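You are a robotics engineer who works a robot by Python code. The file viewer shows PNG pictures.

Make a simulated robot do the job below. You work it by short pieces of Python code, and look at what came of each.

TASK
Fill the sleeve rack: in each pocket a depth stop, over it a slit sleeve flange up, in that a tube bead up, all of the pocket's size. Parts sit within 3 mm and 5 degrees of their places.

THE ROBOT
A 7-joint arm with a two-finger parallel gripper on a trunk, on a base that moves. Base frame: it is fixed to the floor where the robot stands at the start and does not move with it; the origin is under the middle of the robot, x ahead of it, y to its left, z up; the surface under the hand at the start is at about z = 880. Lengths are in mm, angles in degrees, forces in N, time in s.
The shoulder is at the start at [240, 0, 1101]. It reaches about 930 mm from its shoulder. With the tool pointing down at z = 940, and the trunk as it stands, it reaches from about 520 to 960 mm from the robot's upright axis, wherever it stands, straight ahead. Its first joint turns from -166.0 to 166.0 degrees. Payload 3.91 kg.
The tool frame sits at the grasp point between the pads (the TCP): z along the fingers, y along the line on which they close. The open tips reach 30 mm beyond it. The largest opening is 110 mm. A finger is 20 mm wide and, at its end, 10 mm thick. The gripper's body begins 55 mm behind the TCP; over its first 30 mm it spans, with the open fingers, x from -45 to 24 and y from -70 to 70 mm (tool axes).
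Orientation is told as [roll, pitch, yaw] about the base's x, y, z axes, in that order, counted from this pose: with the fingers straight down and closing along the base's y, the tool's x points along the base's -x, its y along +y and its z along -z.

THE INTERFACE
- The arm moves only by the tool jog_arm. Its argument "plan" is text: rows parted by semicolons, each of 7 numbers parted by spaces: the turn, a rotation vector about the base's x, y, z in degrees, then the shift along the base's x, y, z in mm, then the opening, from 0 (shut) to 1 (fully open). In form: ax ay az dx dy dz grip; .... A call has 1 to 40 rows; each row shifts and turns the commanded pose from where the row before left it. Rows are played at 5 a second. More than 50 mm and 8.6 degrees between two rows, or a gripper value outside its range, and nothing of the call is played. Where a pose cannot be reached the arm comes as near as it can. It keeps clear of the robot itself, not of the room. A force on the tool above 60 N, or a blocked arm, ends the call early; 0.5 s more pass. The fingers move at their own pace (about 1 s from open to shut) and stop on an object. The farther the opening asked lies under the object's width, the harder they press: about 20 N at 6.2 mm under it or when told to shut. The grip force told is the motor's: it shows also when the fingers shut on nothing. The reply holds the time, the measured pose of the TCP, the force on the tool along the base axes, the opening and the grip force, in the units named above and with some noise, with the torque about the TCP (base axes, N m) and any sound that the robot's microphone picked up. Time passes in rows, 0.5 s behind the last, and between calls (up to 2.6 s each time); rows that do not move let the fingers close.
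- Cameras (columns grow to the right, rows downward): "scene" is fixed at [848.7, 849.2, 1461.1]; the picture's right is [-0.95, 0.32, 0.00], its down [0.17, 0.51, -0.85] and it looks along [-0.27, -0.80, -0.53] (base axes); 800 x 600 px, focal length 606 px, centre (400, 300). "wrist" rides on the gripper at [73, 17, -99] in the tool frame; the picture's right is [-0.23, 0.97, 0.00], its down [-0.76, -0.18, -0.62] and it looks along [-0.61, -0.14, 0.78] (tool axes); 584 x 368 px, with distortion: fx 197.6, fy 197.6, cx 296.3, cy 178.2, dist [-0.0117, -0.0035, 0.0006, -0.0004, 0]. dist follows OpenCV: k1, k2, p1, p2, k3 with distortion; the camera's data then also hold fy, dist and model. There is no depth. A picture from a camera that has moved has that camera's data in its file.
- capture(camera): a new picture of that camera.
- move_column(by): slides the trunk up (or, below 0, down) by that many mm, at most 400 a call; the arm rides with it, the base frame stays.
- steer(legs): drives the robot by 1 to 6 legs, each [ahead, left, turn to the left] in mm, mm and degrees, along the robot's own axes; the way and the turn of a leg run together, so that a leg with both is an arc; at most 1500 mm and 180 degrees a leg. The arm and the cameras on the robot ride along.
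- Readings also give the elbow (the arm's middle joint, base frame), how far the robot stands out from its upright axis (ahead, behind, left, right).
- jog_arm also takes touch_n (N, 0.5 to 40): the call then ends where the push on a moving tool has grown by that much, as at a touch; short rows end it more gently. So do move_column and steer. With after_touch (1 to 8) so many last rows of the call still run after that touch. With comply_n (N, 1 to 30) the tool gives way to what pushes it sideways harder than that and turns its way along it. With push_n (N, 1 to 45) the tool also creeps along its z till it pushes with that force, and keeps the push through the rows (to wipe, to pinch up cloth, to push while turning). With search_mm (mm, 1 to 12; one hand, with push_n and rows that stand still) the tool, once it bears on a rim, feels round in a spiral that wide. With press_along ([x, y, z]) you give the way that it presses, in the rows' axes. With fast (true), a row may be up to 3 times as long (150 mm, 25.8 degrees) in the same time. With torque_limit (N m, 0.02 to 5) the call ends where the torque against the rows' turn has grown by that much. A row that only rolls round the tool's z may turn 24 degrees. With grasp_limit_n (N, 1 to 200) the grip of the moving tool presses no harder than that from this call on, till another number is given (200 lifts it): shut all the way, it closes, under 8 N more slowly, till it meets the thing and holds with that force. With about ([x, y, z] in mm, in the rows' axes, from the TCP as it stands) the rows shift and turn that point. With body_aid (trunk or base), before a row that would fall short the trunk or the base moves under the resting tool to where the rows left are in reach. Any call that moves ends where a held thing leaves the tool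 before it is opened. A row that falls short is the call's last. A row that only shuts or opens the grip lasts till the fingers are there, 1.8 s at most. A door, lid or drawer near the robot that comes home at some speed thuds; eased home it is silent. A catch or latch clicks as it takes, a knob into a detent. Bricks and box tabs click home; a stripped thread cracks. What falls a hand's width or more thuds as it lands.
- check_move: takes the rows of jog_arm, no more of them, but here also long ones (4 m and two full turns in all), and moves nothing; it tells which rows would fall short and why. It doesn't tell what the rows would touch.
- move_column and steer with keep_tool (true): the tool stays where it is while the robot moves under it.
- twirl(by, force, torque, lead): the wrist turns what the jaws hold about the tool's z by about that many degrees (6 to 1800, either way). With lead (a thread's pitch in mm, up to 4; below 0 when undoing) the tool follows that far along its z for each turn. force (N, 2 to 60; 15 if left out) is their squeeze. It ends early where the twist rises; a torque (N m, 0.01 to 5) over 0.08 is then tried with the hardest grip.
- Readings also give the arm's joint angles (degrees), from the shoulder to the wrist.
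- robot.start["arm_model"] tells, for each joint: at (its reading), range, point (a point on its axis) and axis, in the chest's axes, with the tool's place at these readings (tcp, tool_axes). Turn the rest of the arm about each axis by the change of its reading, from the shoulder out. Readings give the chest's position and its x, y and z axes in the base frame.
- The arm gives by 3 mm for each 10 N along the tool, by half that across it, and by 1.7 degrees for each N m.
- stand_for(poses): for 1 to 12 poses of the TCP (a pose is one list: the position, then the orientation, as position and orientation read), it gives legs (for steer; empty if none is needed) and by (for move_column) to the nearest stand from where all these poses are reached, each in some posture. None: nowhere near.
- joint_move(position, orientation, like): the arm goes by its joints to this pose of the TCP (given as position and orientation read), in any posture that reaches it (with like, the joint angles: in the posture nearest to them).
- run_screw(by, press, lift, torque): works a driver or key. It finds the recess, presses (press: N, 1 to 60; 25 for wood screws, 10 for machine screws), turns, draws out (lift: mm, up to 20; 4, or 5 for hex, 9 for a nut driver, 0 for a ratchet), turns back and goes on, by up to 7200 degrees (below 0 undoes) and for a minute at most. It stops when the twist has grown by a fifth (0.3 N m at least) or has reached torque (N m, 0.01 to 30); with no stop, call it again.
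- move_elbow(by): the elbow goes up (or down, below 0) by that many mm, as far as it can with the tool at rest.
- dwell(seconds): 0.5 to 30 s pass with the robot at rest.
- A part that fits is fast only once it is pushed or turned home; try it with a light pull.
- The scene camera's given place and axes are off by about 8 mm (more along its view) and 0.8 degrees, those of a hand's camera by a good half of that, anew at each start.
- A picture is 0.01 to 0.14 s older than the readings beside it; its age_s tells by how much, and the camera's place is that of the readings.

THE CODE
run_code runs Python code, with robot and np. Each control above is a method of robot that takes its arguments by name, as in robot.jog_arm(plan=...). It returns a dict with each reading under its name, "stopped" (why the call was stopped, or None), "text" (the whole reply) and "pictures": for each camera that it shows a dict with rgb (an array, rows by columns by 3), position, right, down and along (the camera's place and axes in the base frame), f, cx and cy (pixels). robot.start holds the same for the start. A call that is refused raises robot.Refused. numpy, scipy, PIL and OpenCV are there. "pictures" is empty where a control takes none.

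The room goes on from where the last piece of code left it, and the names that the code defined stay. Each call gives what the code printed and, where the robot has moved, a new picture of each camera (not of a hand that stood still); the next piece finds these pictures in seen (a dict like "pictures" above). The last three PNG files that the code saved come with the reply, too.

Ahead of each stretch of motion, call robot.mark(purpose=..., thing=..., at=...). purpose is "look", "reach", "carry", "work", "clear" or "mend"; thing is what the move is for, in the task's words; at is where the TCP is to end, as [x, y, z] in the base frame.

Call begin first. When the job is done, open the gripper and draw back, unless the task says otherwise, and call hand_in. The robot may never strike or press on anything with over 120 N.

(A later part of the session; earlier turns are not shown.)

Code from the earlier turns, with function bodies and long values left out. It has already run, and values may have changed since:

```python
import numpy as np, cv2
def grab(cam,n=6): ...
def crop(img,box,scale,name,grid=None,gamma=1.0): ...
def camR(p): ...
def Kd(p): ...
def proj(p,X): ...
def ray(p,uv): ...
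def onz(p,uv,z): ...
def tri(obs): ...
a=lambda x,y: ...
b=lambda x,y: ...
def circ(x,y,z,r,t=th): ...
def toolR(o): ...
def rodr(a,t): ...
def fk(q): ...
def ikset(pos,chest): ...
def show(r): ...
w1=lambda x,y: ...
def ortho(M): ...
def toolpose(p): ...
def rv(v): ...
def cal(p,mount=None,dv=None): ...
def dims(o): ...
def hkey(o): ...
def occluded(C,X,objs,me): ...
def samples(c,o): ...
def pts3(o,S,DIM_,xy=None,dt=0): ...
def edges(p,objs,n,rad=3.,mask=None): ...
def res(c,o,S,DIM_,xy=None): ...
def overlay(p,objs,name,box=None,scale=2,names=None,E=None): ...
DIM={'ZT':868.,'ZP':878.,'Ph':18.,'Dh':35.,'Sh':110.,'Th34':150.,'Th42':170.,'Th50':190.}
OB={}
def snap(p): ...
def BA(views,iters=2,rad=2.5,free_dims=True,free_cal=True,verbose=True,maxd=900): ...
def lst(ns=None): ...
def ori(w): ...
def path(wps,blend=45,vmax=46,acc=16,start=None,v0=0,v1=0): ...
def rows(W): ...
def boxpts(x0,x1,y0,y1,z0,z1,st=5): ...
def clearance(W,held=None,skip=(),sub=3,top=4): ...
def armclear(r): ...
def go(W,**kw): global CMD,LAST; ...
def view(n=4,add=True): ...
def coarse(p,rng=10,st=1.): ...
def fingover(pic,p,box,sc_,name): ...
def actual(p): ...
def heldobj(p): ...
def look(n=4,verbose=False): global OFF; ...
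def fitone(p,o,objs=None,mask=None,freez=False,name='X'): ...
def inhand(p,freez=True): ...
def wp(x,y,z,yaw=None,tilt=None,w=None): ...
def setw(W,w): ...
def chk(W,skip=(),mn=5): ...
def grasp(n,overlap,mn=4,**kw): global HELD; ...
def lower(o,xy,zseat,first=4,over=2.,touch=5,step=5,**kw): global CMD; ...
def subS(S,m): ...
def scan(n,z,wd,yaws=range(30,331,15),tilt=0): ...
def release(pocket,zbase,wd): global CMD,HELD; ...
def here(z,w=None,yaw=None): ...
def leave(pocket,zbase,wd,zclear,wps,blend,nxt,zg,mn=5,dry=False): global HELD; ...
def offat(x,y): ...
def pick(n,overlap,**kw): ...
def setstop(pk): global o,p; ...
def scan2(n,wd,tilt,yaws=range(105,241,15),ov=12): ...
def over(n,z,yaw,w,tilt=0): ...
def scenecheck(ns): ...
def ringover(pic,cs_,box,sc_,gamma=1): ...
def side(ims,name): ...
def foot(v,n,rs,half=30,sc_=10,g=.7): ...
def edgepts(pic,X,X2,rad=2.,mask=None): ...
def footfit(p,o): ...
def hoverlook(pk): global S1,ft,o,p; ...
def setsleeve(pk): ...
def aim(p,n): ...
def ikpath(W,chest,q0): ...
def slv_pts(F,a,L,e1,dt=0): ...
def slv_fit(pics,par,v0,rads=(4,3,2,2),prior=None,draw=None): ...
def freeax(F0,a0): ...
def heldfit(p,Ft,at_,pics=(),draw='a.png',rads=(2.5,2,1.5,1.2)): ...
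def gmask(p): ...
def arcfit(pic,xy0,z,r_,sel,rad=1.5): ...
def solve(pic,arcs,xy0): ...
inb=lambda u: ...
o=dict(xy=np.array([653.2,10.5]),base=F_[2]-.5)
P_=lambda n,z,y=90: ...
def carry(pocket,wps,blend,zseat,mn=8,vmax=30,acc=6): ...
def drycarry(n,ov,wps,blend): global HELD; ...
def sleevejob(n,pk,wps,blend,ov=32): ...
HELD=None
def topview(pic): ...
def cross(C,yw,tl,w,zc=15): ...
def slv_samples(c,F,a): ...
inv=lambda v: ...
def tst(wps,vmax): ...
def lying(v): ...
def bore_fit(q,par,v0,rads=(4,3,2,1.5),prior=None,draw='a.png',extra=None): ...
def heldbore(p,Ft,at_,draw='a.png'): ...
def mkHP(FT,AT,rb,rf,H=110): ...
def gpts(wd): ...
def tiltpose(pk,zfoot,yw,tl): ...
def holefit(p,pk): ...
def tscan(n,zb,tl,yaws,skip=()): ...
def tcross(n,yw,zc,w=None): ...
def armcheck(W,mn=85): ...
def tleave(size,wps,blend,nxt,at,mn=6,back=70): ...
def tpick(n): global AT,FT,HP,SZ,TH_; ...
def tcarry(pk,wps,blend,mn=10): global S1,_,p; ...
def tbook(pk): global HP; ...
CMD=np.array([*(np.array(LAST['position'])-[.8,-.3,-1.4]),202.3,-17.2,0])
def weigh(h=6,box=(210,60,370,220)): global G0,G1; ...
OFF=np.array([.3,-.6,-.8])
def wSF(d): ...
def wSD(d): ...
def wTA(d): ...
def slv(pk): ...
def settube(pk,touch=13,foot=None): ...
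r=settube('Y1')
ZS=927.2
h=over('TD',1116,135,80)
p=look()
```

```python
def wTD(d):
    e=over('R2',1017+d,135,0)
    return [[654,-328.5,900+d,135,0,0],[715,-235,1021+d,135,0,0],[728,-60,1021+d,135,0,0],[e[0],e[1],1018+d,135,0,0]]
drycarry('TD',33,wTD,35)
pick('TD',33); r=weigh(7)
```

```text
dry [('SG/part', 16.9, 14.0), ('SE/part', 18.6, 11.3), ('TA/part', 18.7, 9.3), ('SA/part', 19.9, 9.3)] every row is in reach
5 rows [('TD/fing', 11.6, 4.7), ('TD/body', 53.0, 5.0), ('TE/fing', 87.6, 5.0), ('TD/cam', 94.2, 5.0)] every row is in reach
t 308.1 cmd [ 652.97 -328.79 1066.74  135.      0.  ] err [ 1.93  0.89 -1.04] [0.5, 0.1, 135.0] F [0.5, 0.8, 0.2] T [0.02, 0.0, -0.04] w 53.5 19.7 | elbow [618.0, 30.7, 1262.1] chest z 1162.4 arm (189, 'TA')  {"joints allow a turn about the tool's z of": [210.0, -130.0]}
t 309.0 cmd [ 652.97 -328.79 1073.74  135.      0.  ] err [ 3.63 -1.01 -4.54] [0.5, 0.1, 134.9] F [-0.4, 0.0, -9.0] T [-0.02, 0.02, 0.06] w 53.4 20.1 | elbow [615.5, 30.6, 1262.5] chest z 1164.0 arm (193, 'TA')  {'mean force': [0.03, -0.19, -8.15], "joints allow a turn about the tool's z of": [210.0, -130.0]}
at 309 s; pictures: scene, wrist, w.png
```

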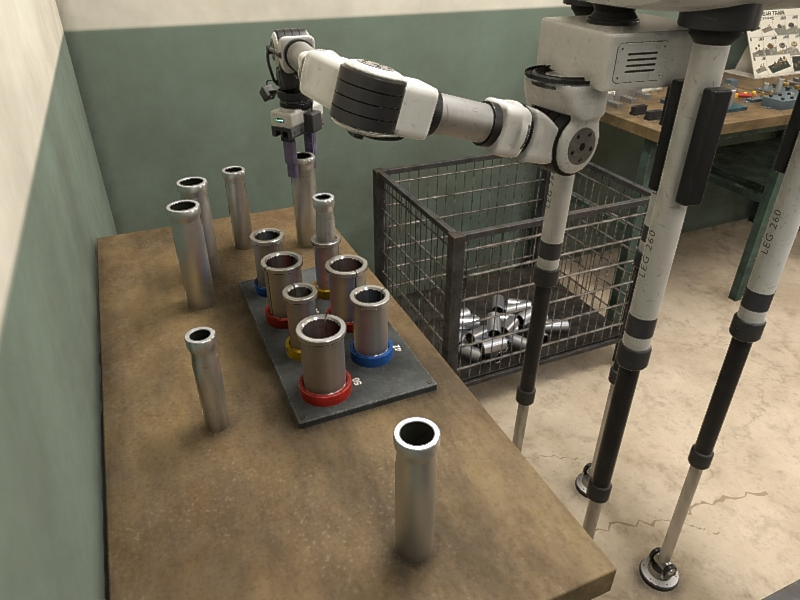

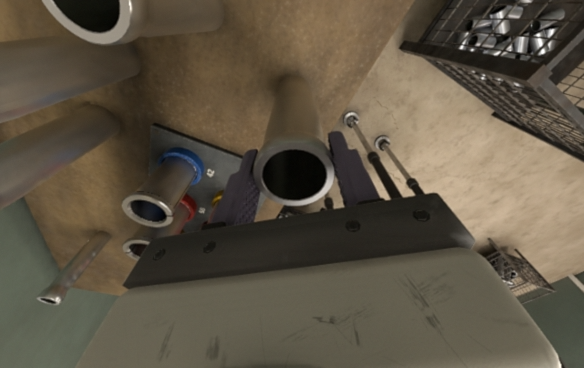

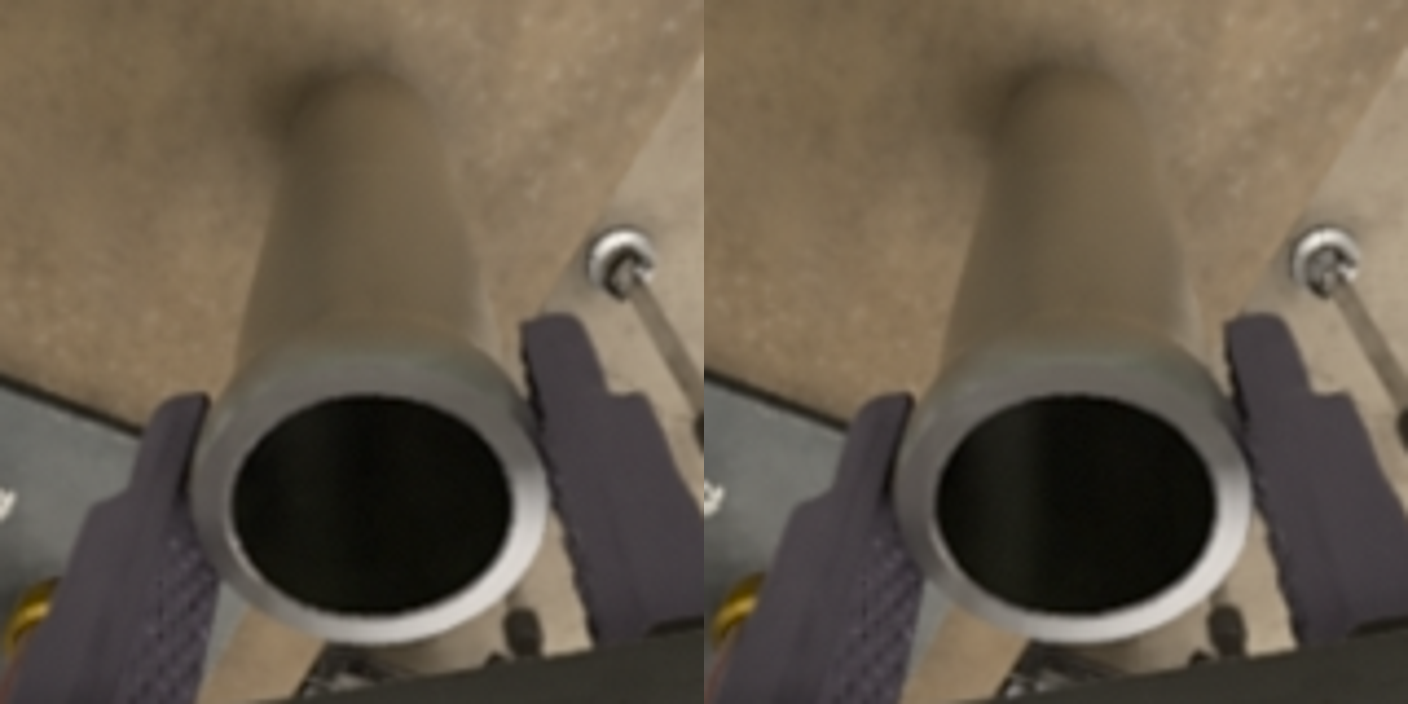

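```python
carry('R2',wTD(HELD[1]),35,ZS)
hoverlook('R2'); print(ft, OB[slv('R2')])
```

```text
20 rows [('SG/part', 16.9, 20.0), ('SE/part', 18.6, 15.7), ('TA/part', 19.5, 13.3), ('SA/part', 19.9, 12.7)] every row is in reach
t 313.6 cmd [ 650.35   11.23 1203.87  135.      0.  ] err [ 2.15  0.77 -0.27] [0.5, 0.1, 134.9] F [-0.1, -0.1, -8.5] T [0.0, 0.0, 0.02] w 53.4 19.5 | elbow [436.6, 274.9, 1290.7] chest z 1163.9 arm (343, 'SD')  {"joints allow a turn about the tool's z of": [180.0, -60.0]}
campose [ 3.06 -0.09 -0.23] [  0.67   0.06 134.92]
off [ 2.39 -0.   -0.21] rpy [  0.58   0.1  134.91] dv [-0.22 -0.34  0.04 -0.01 -0.02  0.  ] n 418 mad 0.25 mount [ 3.9   2.29 -4.61 -0.34 -0.01 -0.42]
in hand (tool) [  0.11  -1.64 185.85] expected [  0.     0.   185.87] n 66 mad 0.13
top [652.88  10.76] 1017.8005151049391 pocket [652.74  11.04] [652.69  11.17]
foot - top [-0.12 -1.41] (toward cam 1.14) n 37 mad 0.23
[-0.12 -1.41] {'kind': 'S', 'size': 50, 'xy': array([652.46,  10.82]), 'base': 'ZP', 'placed': 'R2', 'sd': array([0.16, 0.17])}
at 314 s; pictures: scene, wrist, b.png
```

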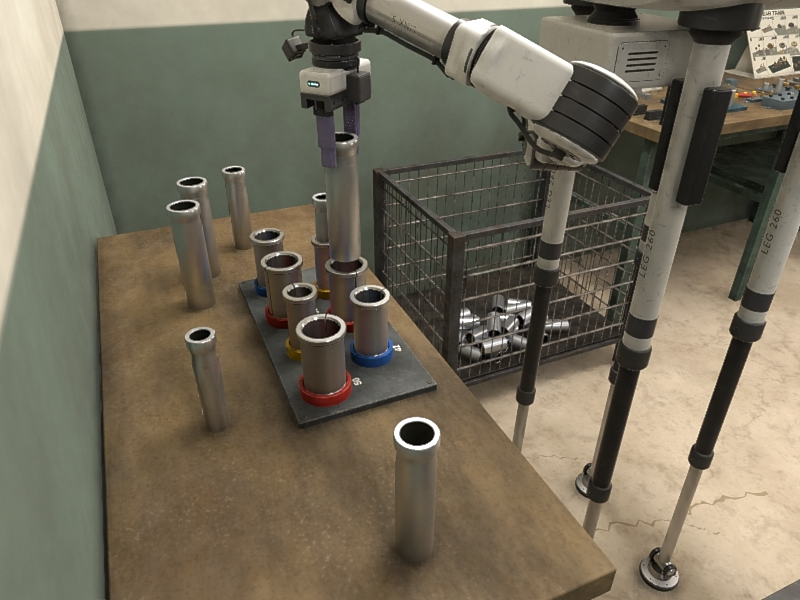

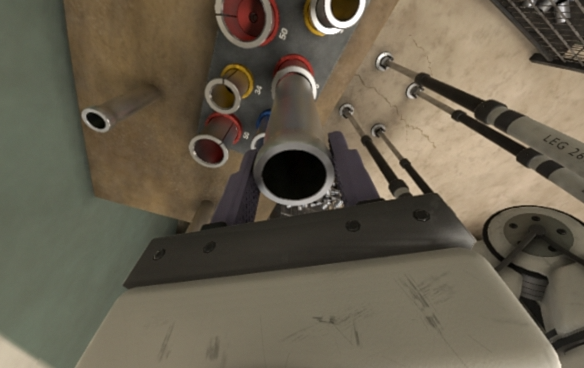

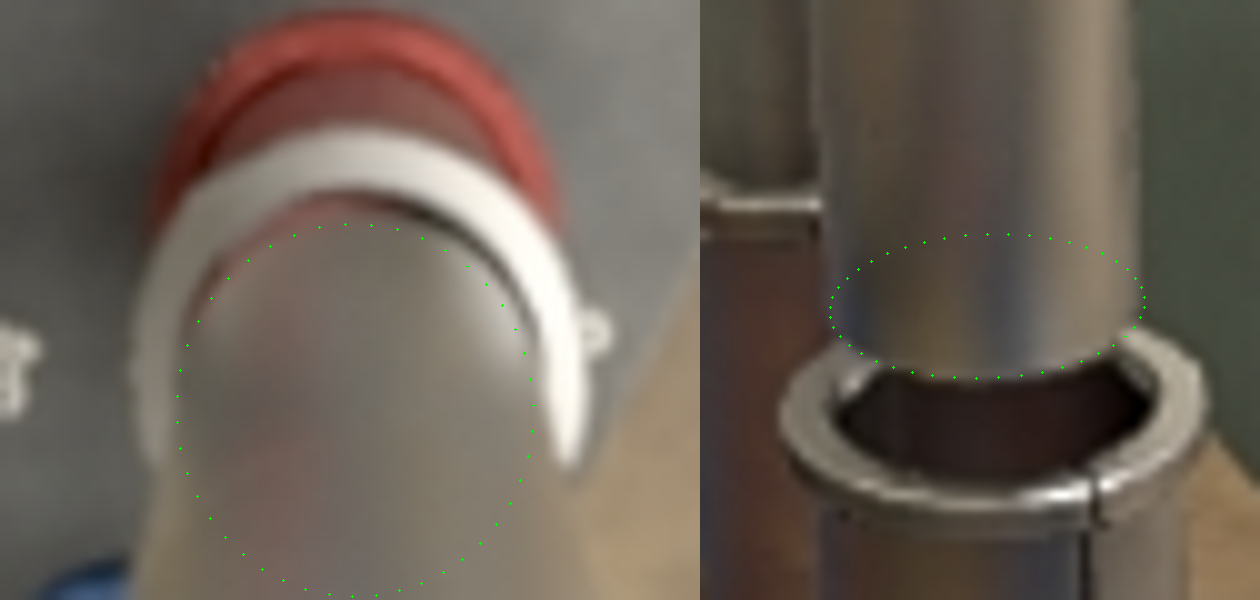

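```python
r=settube('R2',touch=15)
```

```text
shift [-0.08  1.28]
t 318.5 cmd [ 650.27   12.51 1109.27  135.      0.  ] err [2.43 0.09 6.73] [0.4, 0.1, 135.0] F [-0.3, -0.2, -5.3] T [0.07, -0.04, 0.01] w 53.4 19.7 | elbow [429.8, 291.0, 1266.9] chest z 1163.5 arm (260, 'TA') STOP stopped in row 20: the force on the tool changed by as much as was asked; the commanded pose now lies on the row's line, as far along as the tool got {"joints allow a turn about the tool's z of": [190.0, -80.0], 'stopped in row 20': "the force on the tool changed by as much as was asked; the commanded pose now lies on the row's line, as far along as the tool got"}
above seat 2.9
at 319 s; pictures: scene, wrist
```

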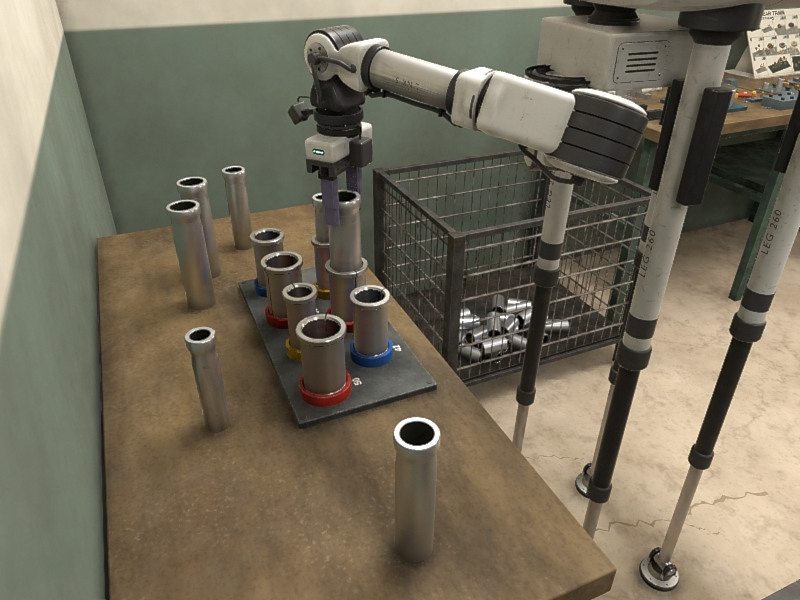

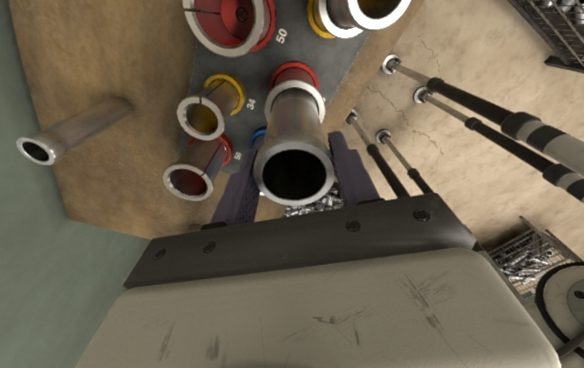

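```python
h=over('TG',1116,122,80)
print(CMD)
leave('R2',ZS,74,1159,[[740,-48,1160,130,0,76],h],50,'TG',1066.)
p=look(); aim(p,'TG'); print(OFF)
overlay(p,p['objs'],'a.png',(190,40,410,260),3)
scenecheck(['TA','TD'])
```

```text
[ 650.27   12.51 1116.21  135.      0.      0.  ]
12 rows [('TD/fing', 10.2, 0.0), ('TG/fing', 21.0, 11.7), ('TA/fing', 54.9, 6.3), ('TD/body', 55.1, 0.0)] every row is in reach
t 320.6 cmd [ 650.27   12.51 1159.    135.      0.  ] err [ 2.03 -0.21 -2.  ] [0.4, 0.1, 134.9] F [0.1, -0.4, 0.4] T [-0.04, 0.03, 0.02] w 74.4 0.2 | elbow [425.1, 285.2, 1283.7] chest z 1163.6 arm (236, 'TD')  {"joints allow a turn about the tool's z of": [190.0, -60.0]}
t 322.9 cmd [ 885.95 -145.72 1116.    122.      0.  ] err [ 1.75  0.52 -2.7 ] [0.7, 0.0, 121.8] F [-1.0, 0.4, -0.8] T [-0.01, 0.0, -0.03] w 80.3 0.0 | elbow [607.6, 77.5, 1259.4] chest z 1164.2 arm (150, 'TD')  {"joints allow a turn about the tool's z of": [150.0, -190.0]}
campose [ 2.39 -0.95 -1.67] [  0.68   0.06 121.78]
off [ 2.2  -0.17 -2.09] rpy [  0.68   0.03 121.77] dv [ 0.13  0.05  0.1   0.01 -0.01 -0.02] n 216 mad 0.13 mount [ 3.89  2.29 -4.61 -0.34 -0.01 -0.42]
TG model [ 888.24 -145.83] this view [ 888.22 -145.89] 92 mad 0.12
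[ 2.2  -0.17 -2.09]
TA height over seat 0.9, side -0.1, n 40 mad 0.20
TD height over seat 1.0, side 0.2, n 72 mad 0.23
at 323 s; pictures: scene, wrist, a.png
```

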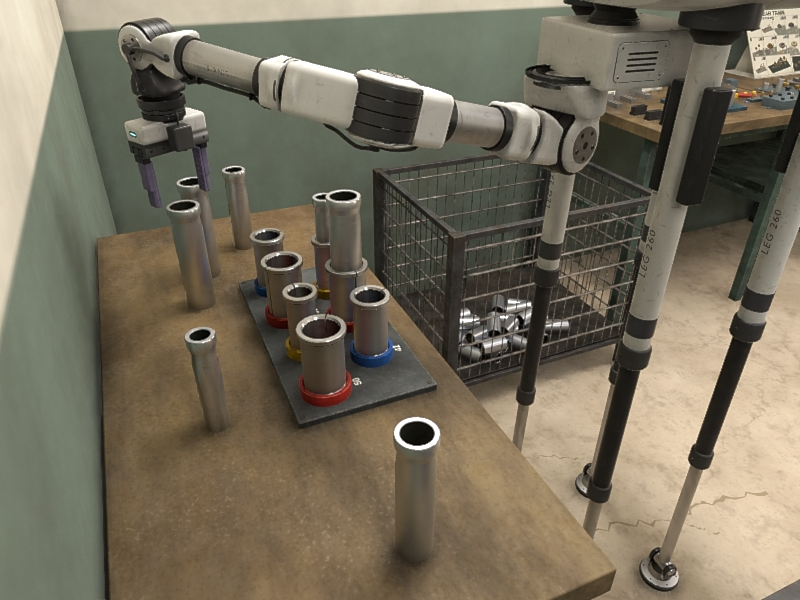

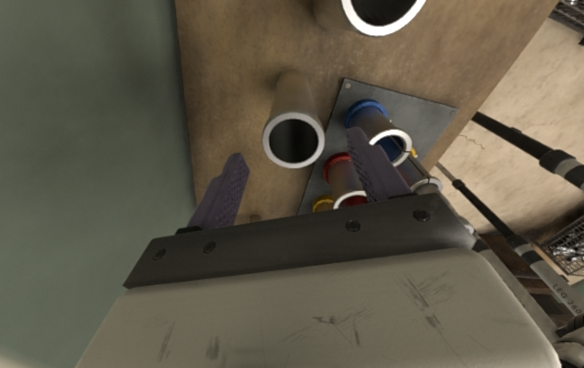

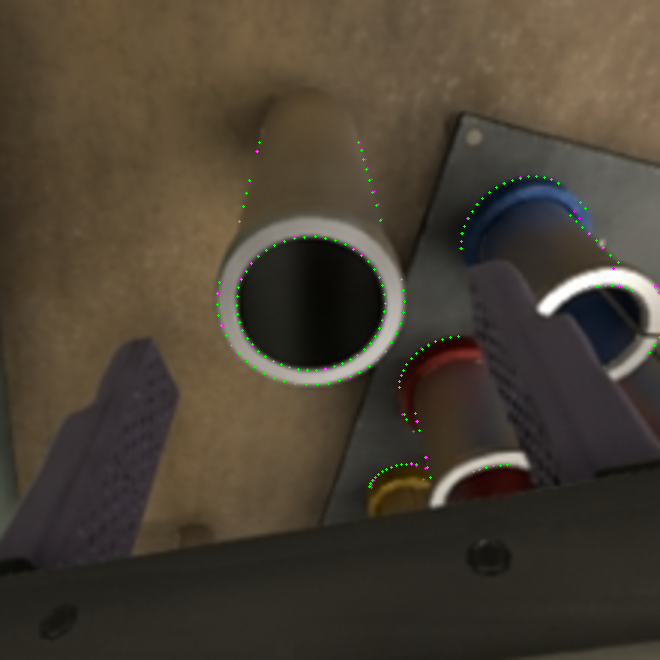

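```python
ZS=927.8
for n in ['TA','TD']: OB[n]=dict(OB[n],base=ZS)
def settube(pk,touch=19,foot=None):
    e=cal(p)['position'][:2]-o['xy']; e/=np.linalg.norm(e); v=ft-.2*e
    tgt=.5*(OB[pk]['xy']+OB[slv(pk)]['xy'])
    if foot is None:
        assert np.linalg.norm(v)<3.5 and np.linalg.norm(o['xy']-tgt)<5
        foot=o['xy']+.9*v
    return lower(dict(o,xy=np.array(foot)),tgt,ZS,step=4.9,touch=touch,over=2.5)
armcheck(path([here(1066)]))
def wTG(d):
    e=over('R1',1018+d,122,0)
    return [[886,-145.7,905+d,122,0,0],[850,-95,1022+d,122,0,0],e]
drycarry('TG',33,wTG,35)
pick('TG',33); r=weigh(7)
```

```text
arm (127, 'TD') [ -23.  102.   90.   68.   79.   94.   12.    0.  611.   86. 1237.]
dry [('SE/part', 16.9, 9.0), ('SA/part', 34.8, 6.3), ('SG/part', 48.8, 9.0), ('TD/part', 52.7, 9.0)] every row is in reach
5 rows [('TG/fing', 12.2, 2.3), ('TF/fing', 50.1, 5.0), ('TG/body', 54.1, 5.0), ('TF/body', 65.1, 5.0)] every row is in reach
t 325.9 cmd [ 886.02 -145.72 1067.83  122.      0.  ] err [ 2.48  1.32 -2.63] [0.5, 0.1, 121.8] F [-0.7, 0.0, 0.1] T [0.01, -0.01, 0.01] w 53.5 19.8 | elbow [609.3, 83.0, 1239.8] chest z 1164.2 arm (126, 'TD')  {"joints allow a turn about the tool's z of": [160.0, -190.0]}
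t 326.8 cmd [ 886.02 -145.72 1074.83  122.      0.  ] err [ 3.08  0.32 -5.43] [0.6, 0.0, 121.8] F [-0.4, 0.2, -8.5] T [0.03, -0.02, 0.0] w 53.3 19.4 | elbow [609.4, 82.8, 1236.8] chest z 1165.3 arm (130, 'TD')  {'mean force': [-0.43, 0.66, -8.65], "joints allow a turn about the tool's z of": [160.0, -190.0]}
at 327 s; pictures: scene, wrist, w.png
```

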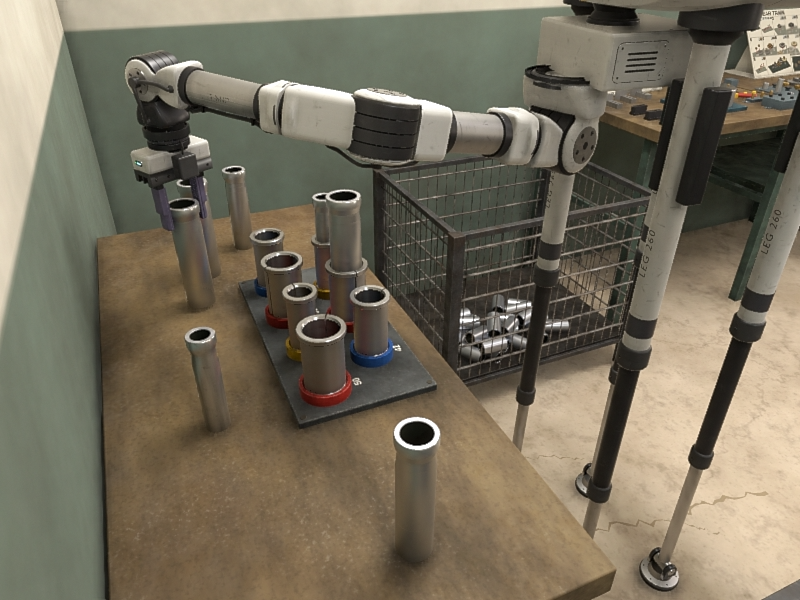

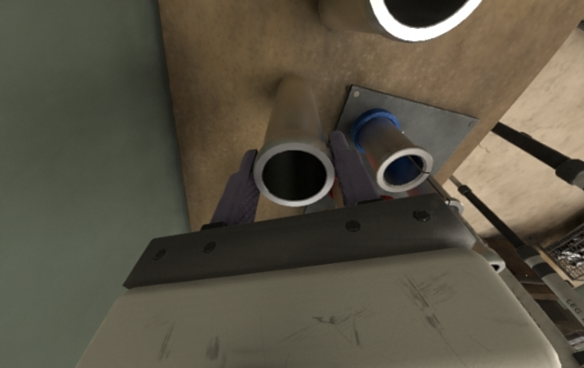

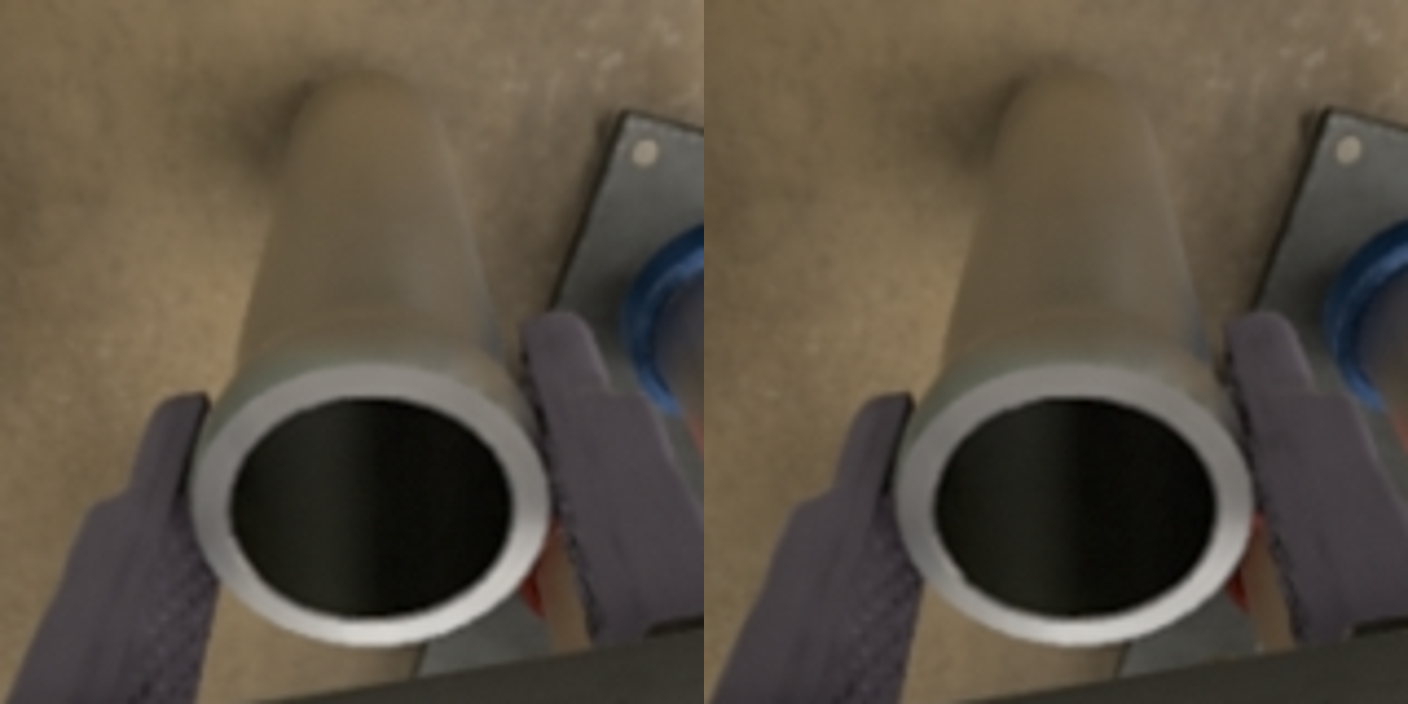

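```python
carry('R1',wTG(HELD[1]),35,ZS)
hoverlook('R1'); print(ft, OB[slv('R1')])
```

```text
14 rows [('SE/part', 16.9, 14.0), ('SA/part', 34.8, 9.3), ('SG/part', 48.8, 14.0), ('TD/part', 52.7, 14.0)] every row is in reach
t 330.0 cmd [ 746.82  -32.5  1203.86  122.      0.  ] err [ 2.58  0.   -2.16] [0.6, -0.1, 121.9] F [-0.2, 0.3, -8.9] T [0.06, -0.02, -0.02] w 53.3 20.1 | elbow [506.1, 217.1, 1308.5] chest z 1165.4 arm (250, 'TD')  {"joints allow a turn about the tool's z of": [170.0, -180.0]}
campose [ 2.15  0.23 -1.7 ] [  0.54   0.07 121.84]
off [ 2.77 -0.05 -2.42] rpy [  0.55   0.03 121.86] dv [ 0.41 -0.16 -0.49 -0.02 -0.04 -0.01] n 299 mad 0.25 mount [ 3.91  2.29 -4.61 -0.35 -0.01 -0.42]
in hand (tool) [ -0.08  -1.57 185.85] expected [  0.     0.   185.86] n 67 mad 0.13
top [749.42 -32.66] 1015.5885017055131 pocket [749.1  -32.59] [749.2  -31.85]
foot - top [-1.1  -0.96] (toward cam 0.56) n 36 mad 0.32
[-1.1  -0.96] {'kind': 'S', 'size': 50, 'xy': array([749.32, -33.02]), 'base': 'ZP', 'placed': 'R1', 'sd': array([0.17, 0.17])}
at 330 s; pictures: scene, wrist, b.png
```

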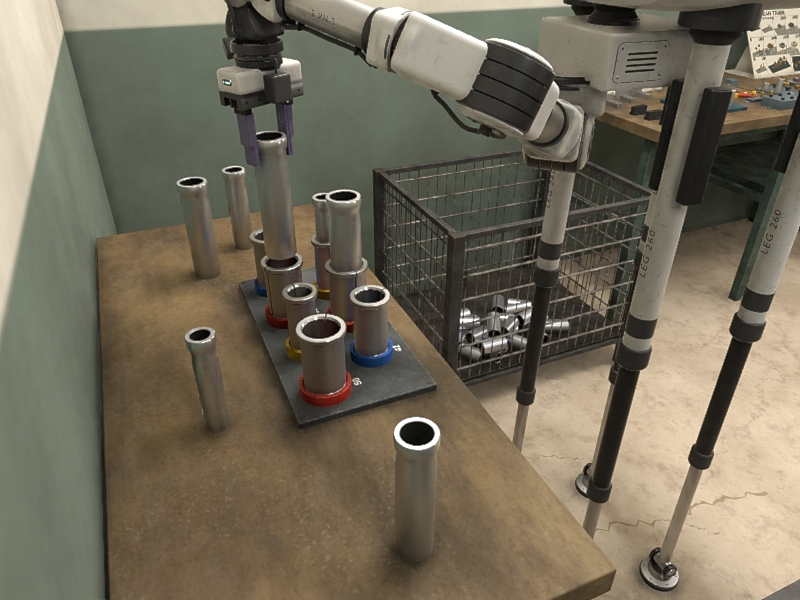

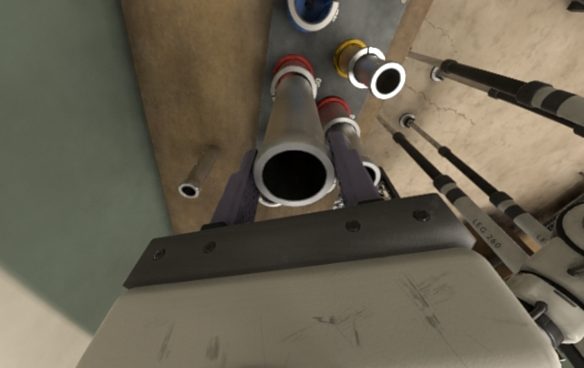

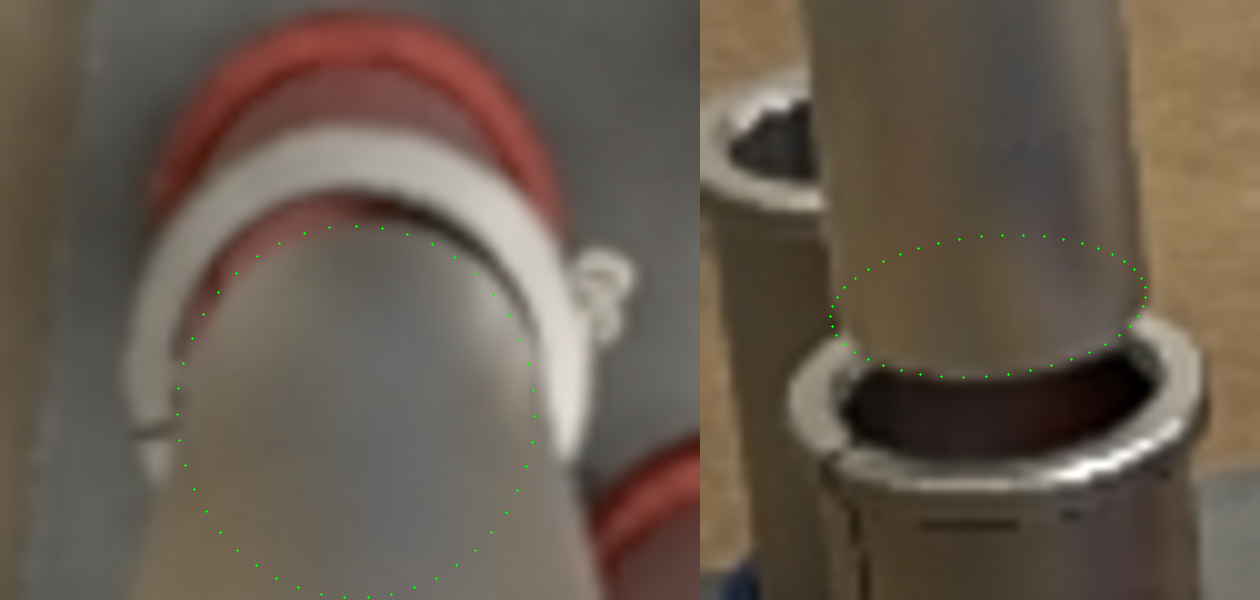

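```python
r=settube('R1')
for n,z in [('TE',1046),('TF',1066)]:
    h=over(n,z,122,72); print(n); armcheck(path([here(1159),[h[0],h[1],1140,122,0,72],h]),mn=0)
```

```text
shift [0.83 0.55]
t 334.1 cmd [ 747.65  -31.95 1113.57  122.      0.  ] err [3.35 0.45 1.13] [0.5, 0.0, 121.9] F [-0.6, -0.4, -2.1] T [0.03, 0.01, -0.03] w 53.3 20.0 | elbow [508.7, 236.1, 1267.8] chest z 1162.8 arm (185, 'TD')  {"joints allow a turn about the tool's z of": [170.0, -180.0]}
above seat 1.0
TE
arm (125, 'TD') [  -3.  103.   94.   72.   77.   90.  -11.    0.  625.  -35. 1240.]
TF
arm (120, 'TD') [ -10.  102.   92.   63.   78.   94.    5.    0.  625.    9. 1238.]
at 334 s; pictures: scene, wrist
```

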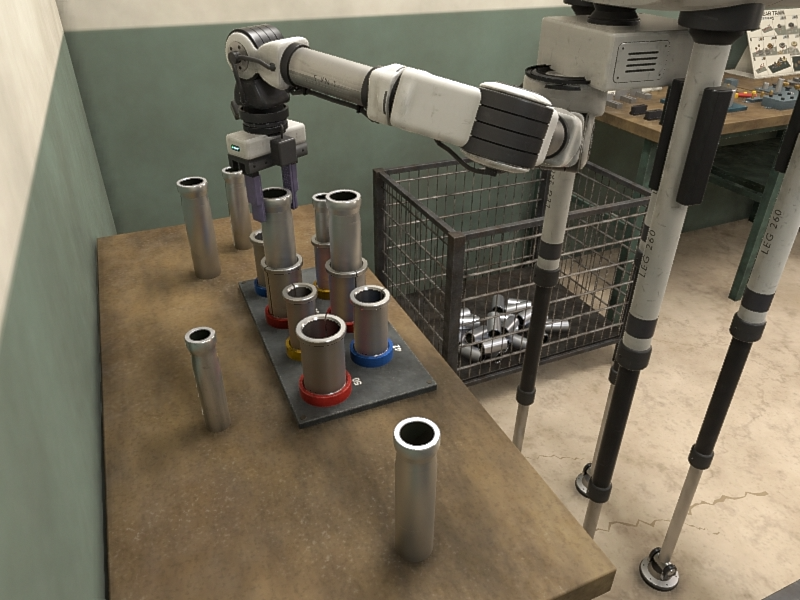

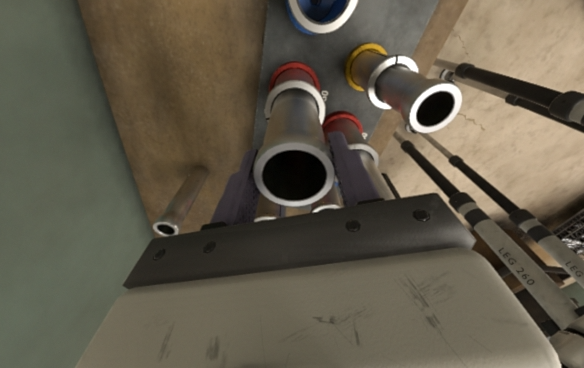

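```python
h=over('TE',1098,120,72)
leave('R1',ZS,74,1160,[[765,-170,1161,121,0,73],h],50,'TE',1046.)
p=look(); aim(p,'TE'); print(OFF)
overlay(p,p['objs'],'a.png',(190,40,410,260),3)
scenecheck(['TA','TD','TG'])
```

```text
14 rows [('TG/fing', 10.1, 0.0), ('TE/fing', 22.5, 14.0), ('TF/fing', 32.4, 11.0), ('TA/fing', 40.2, 0.0)] every row is in reach
t 336.3 cmd [ 747.65  -31.95 1160.    122.      0.  ] err [ 3.65 -0.15 -1.2 ] [0.7, -0.1, 121.9] F [0.4, 0.3, 0.1] T [0.0, 0.0, -0.01] w 74.4 0.1 | elbow [505.6, 223.3, 1289.2] chest z 1162.7 arm (218, 'TD')  {"joints allow a turn about the tool's z of": [170.0, -180.0]}
t 339.0 cmd [ 787.06 -357.93 1098.    120.      0.  ] err [ 2.64 -0.27 -3.8 ] [0.6, 0.2, 119.9] F [-0.2, -0.4, -0.1] T [-0.01, 0.02, -0.01] w 71.1 0.0 | elbow [617.6, -40.9, 1263.6] chest z 1162.7 arm (147, 'TD')  {"joints allow a turn about the tool's z of": [180.0, -170.0]}
campose [ 3.32 -1.37 -2.79] [  0.75   0.3  119.88]
off [ 3.23 -1.19 -3.17] rpy [  0.67   0.26 119.87] dv [ 0.25 -0.37  0.13 -0.   -0.01 -0.02] n 145 mad 0.13 mount [ 3.91  2.31 -4.61 -0.35 -0.   -0.42]
TE model [ 789.54 -357.93] this view [ 789.57 -357.91] 90 mad 0.12
[ 3.23 -1.19 -3.17]
TA height over seat 0.2, side -0.2, n 38 mad 0.17
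TD height over seat 0.3, side 0.2, n 72 mad 0.30
TG height over seat -0.1, side -0.1, n 73 mad 0.33
at 339 s; pictures: scene, wrist, a.png
```

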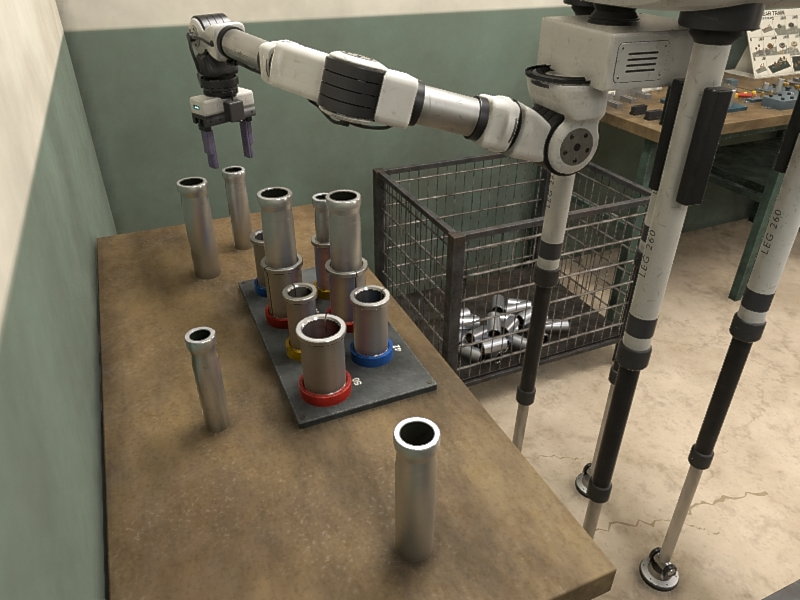

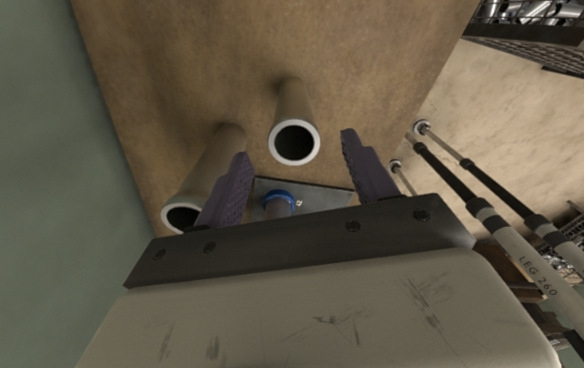

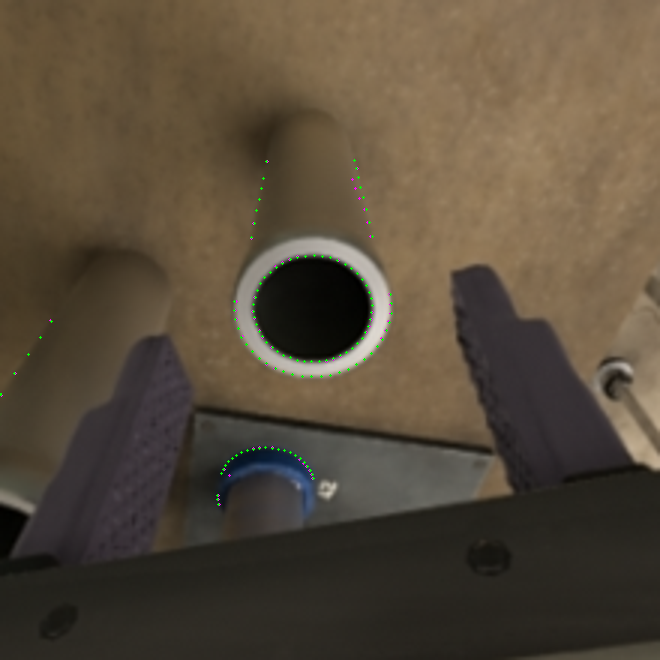

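```python
armcheck(path([here(1046)]))
scan('B1',1093,66,yaws=[105,120,135])
def wTE(d):
    e=over('B1',1019+d,120,0)
    return [[786.5,-357,905+d,120,0,0],[773,-268,1023+d,120,0,0],e]
drycarry('TE',33,wTE,35)
pick('TE',33); r=weigh(7)
```

```text
arm (127, 'TD') [  -3.  103.   94.   72.   76.   90.   -9.    0.  625.  -35. 1242.]
B1 105:44 120:42 135:43
dry [('SA/part', 17.9, 10.0), ('TF/part', 50.5, 5.3), ('TF/body', 51.4, 0.0), ('SE/part', 53.3, 10.0)] every row is in reach
5 rows [('TE/fing', 11.6, 5.0), ('TF/fing', 51.3, 3.0), ('TF/body', 54.4, 5.0), ('TE/body', 55.2, 5.0)] every row is in reach
t 341.7 cmd [ 786.33 -356.72 1048.91  120.      0.  ] err [ 2.17 -0.68 -2.21] [0.5, 0.1, 119.9] F [0.4, 0.6, 0.2] T [-0.02, -0.02, 0.04] w 45.5 19.5 | elbow [625.1, -33.3, 1240.5] chest z 1162.7 arm (125, 'TD')  {"joints allow a turn about the tool's z of": [180.0, -170.0]}
t 342.7 cmd [ 786.33 -356.72 1055.91  120.      0.  ] err [ 2.77  0.32 -4.51] [0.6, 0.1, 119.9] F [1.3, 0.1, -7.1] T [0.06, 0.0, 0.01] w 45.5 20.0 | elbow [623.0, -32.0, 1244.6] chest z 1164.4 arm (129, 'TD')  {'mean force': [0.06, 0.21, -6.02], "joints allow a turn about the tool's z of": [180.0, -170.0]}
at 343 s; pictures: scene, wrist, w.png
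```

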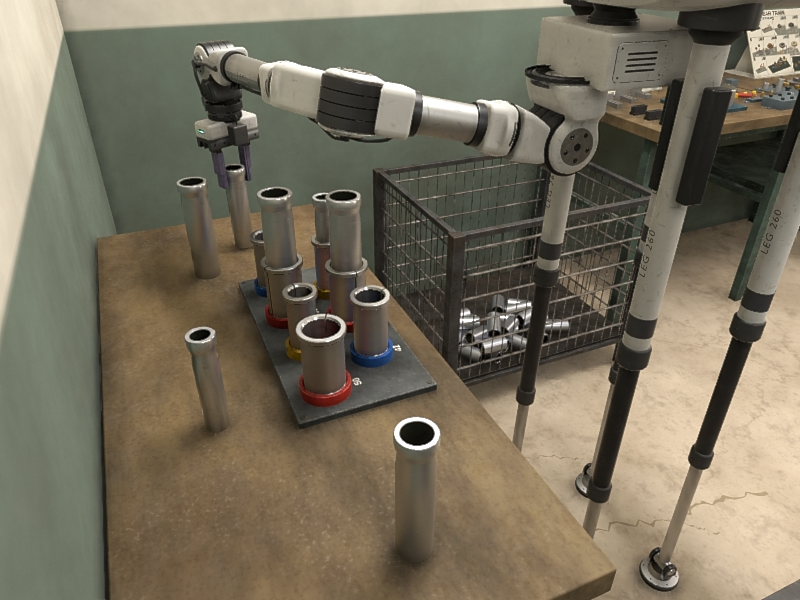

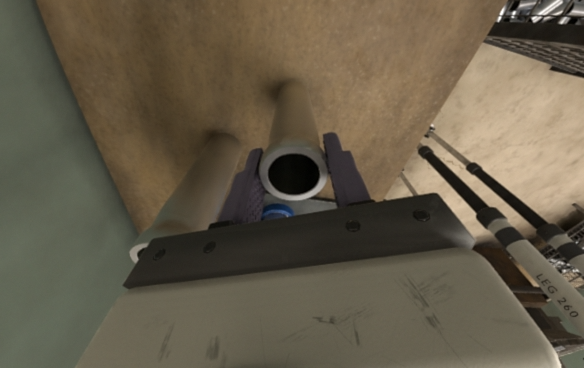

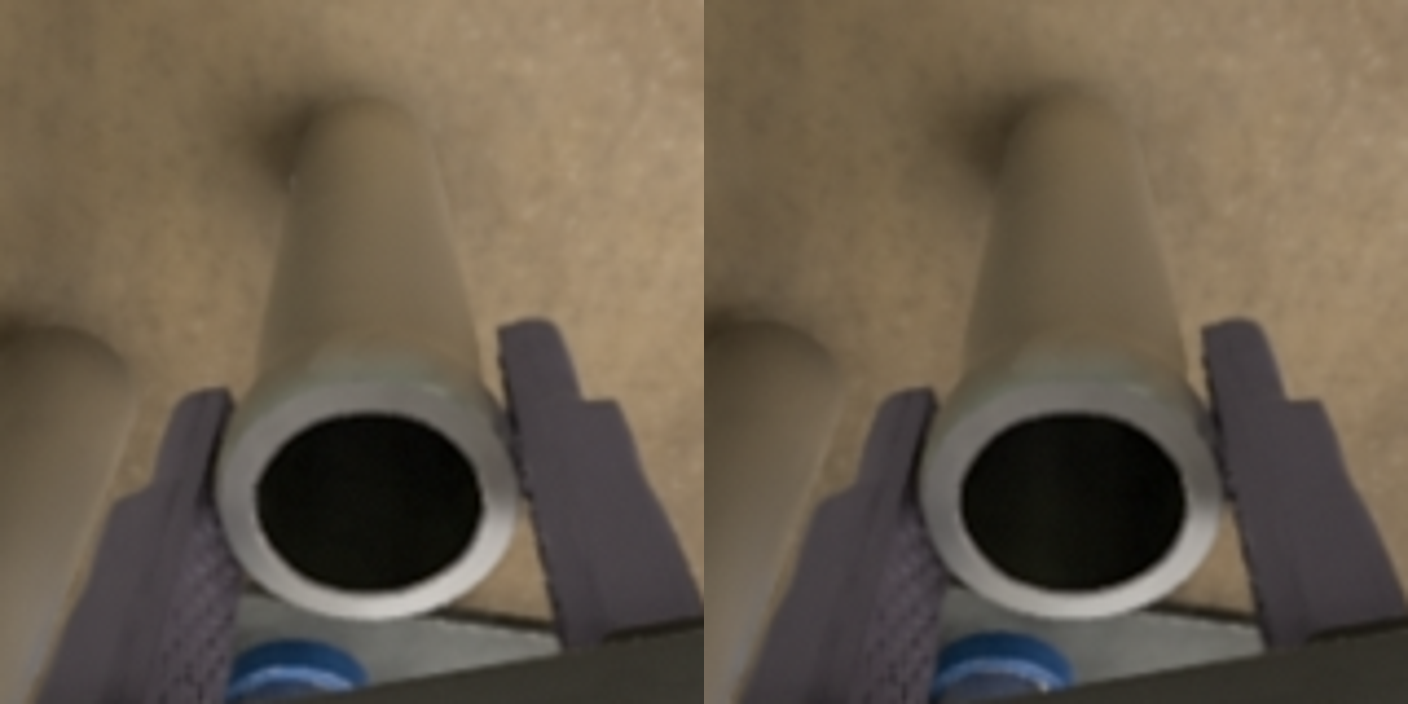

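```python
carry('B1',wTE(HELD[1]),35,ZS)
hoverlook('B1'); print(ft, OB[slv('B1')])
```

```text
15 rows [('SA/part', 17.9, 15.0), ('TF/part', 50.5, 7.7), ('SE/part', 53.3, 15.0), ('TF/fing', 54.7, 4.7)] every row is in reach
t 345.9 cmd [ 756.3  -137.06 1184.88  120.      0.  ] err [ 1.6  -0.14 -3.38] [0.6, 0.2, 119.9] F [0.0, 0.5, -7.0] T [-0.01, 0.0, -0.02] w 45.5 20.0 | elbow [556.4, 154.6, 1309.4] chest z 1164.5 arm (220, 'TD')  {"joints allow a turn about the tool's z of": [170.0, -170.0]}
campose [ 3.03 -0.46 -2.45] [  0.68   0.22 119.87]
off [ 2.51 -0.49 -2.95] rpy [  0.63   0.24 119.88] dv [ 0.2  -0.19 -0.03 -0.02 -0.02 -0.01] n 74 mad 0.62 mount [ 3.91  2.31 -4.61 -0.35 -0.   -0.42]
in hand (tool) [  1.07  -1.58 165.87] expected [  0.     0.   165.88] n 70 mad 0.23
top [ 759.48 -139.2 ] 1016.0620631154148 pocket [ 758.97 -137.13] [ 757.71 -136.71]
foot - top [-0.98 -3.02] (toward cam 2.62) n 37 mad 0.26
[-0.98 -3.02] {'kind': 'S', 'size': 42, 'xy': array([ 758.93, -137.02]), 'base': 'ZP', 'placed': 'B1', 'sd': array([0.19, 0.2 ])}
at 346 s; pictures: scene, wrist, b.png
```

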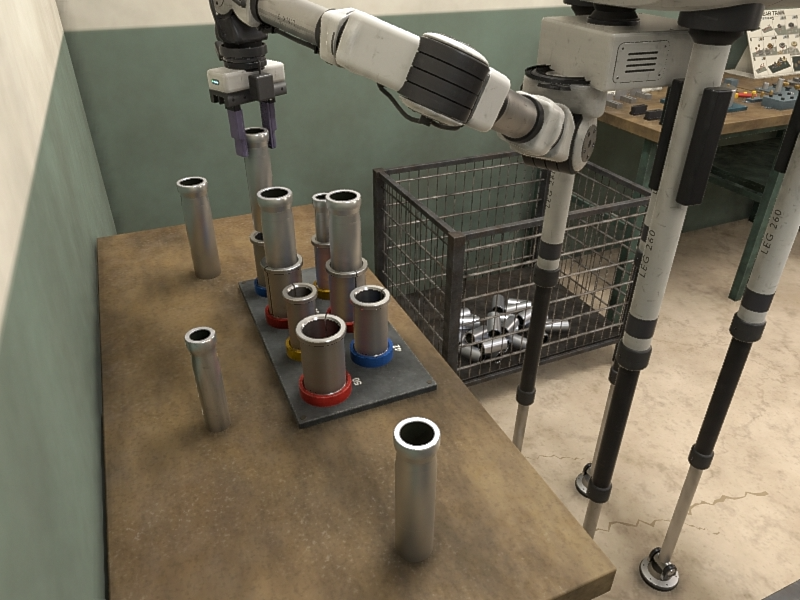

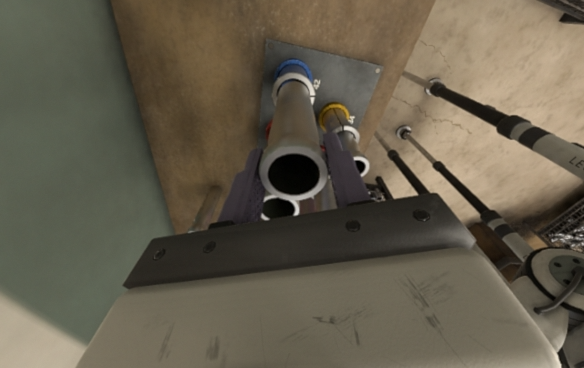

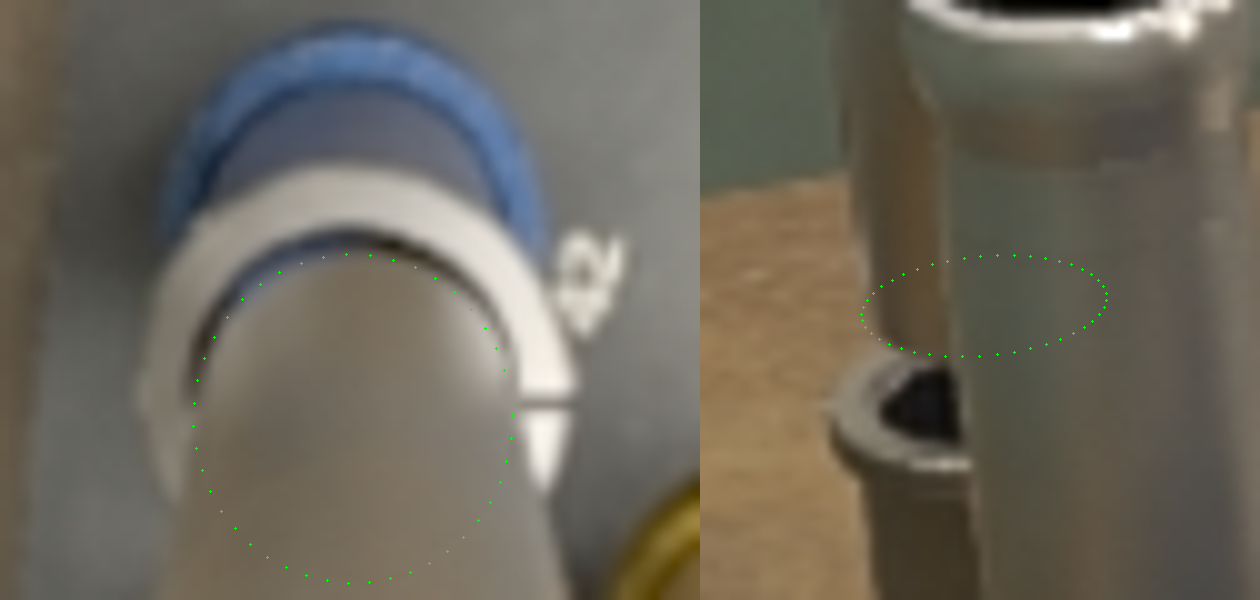

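```python
def rimcheck(pk,foot):
    s=OB[slv(pk)]; sz=s['size']; zt=DIM['ZP']+DIM['Sh']
    cs_=[(np.array(foot),o['base'],sz/2,(0,255,0)),(s['xy'],zt,DIM['Si%d'%sz],(255,0,0)),(s['xy'],zt,DIM['So%d'%sz],(255,0,255))]
    u2=proj(cal(p),[*o['xy'],o['base']])[0].astype(int); b=(u2[0]-28,u2[1]-34,u2[0]+28,u2[1]+14)
    side([ringover(p,cs_,b,14,.8),ringover(p,[],b,14,.8)],'b.png')
rimcheck('B1',o['xy'])
```

```text
at 346 s; pictures: b.png
```

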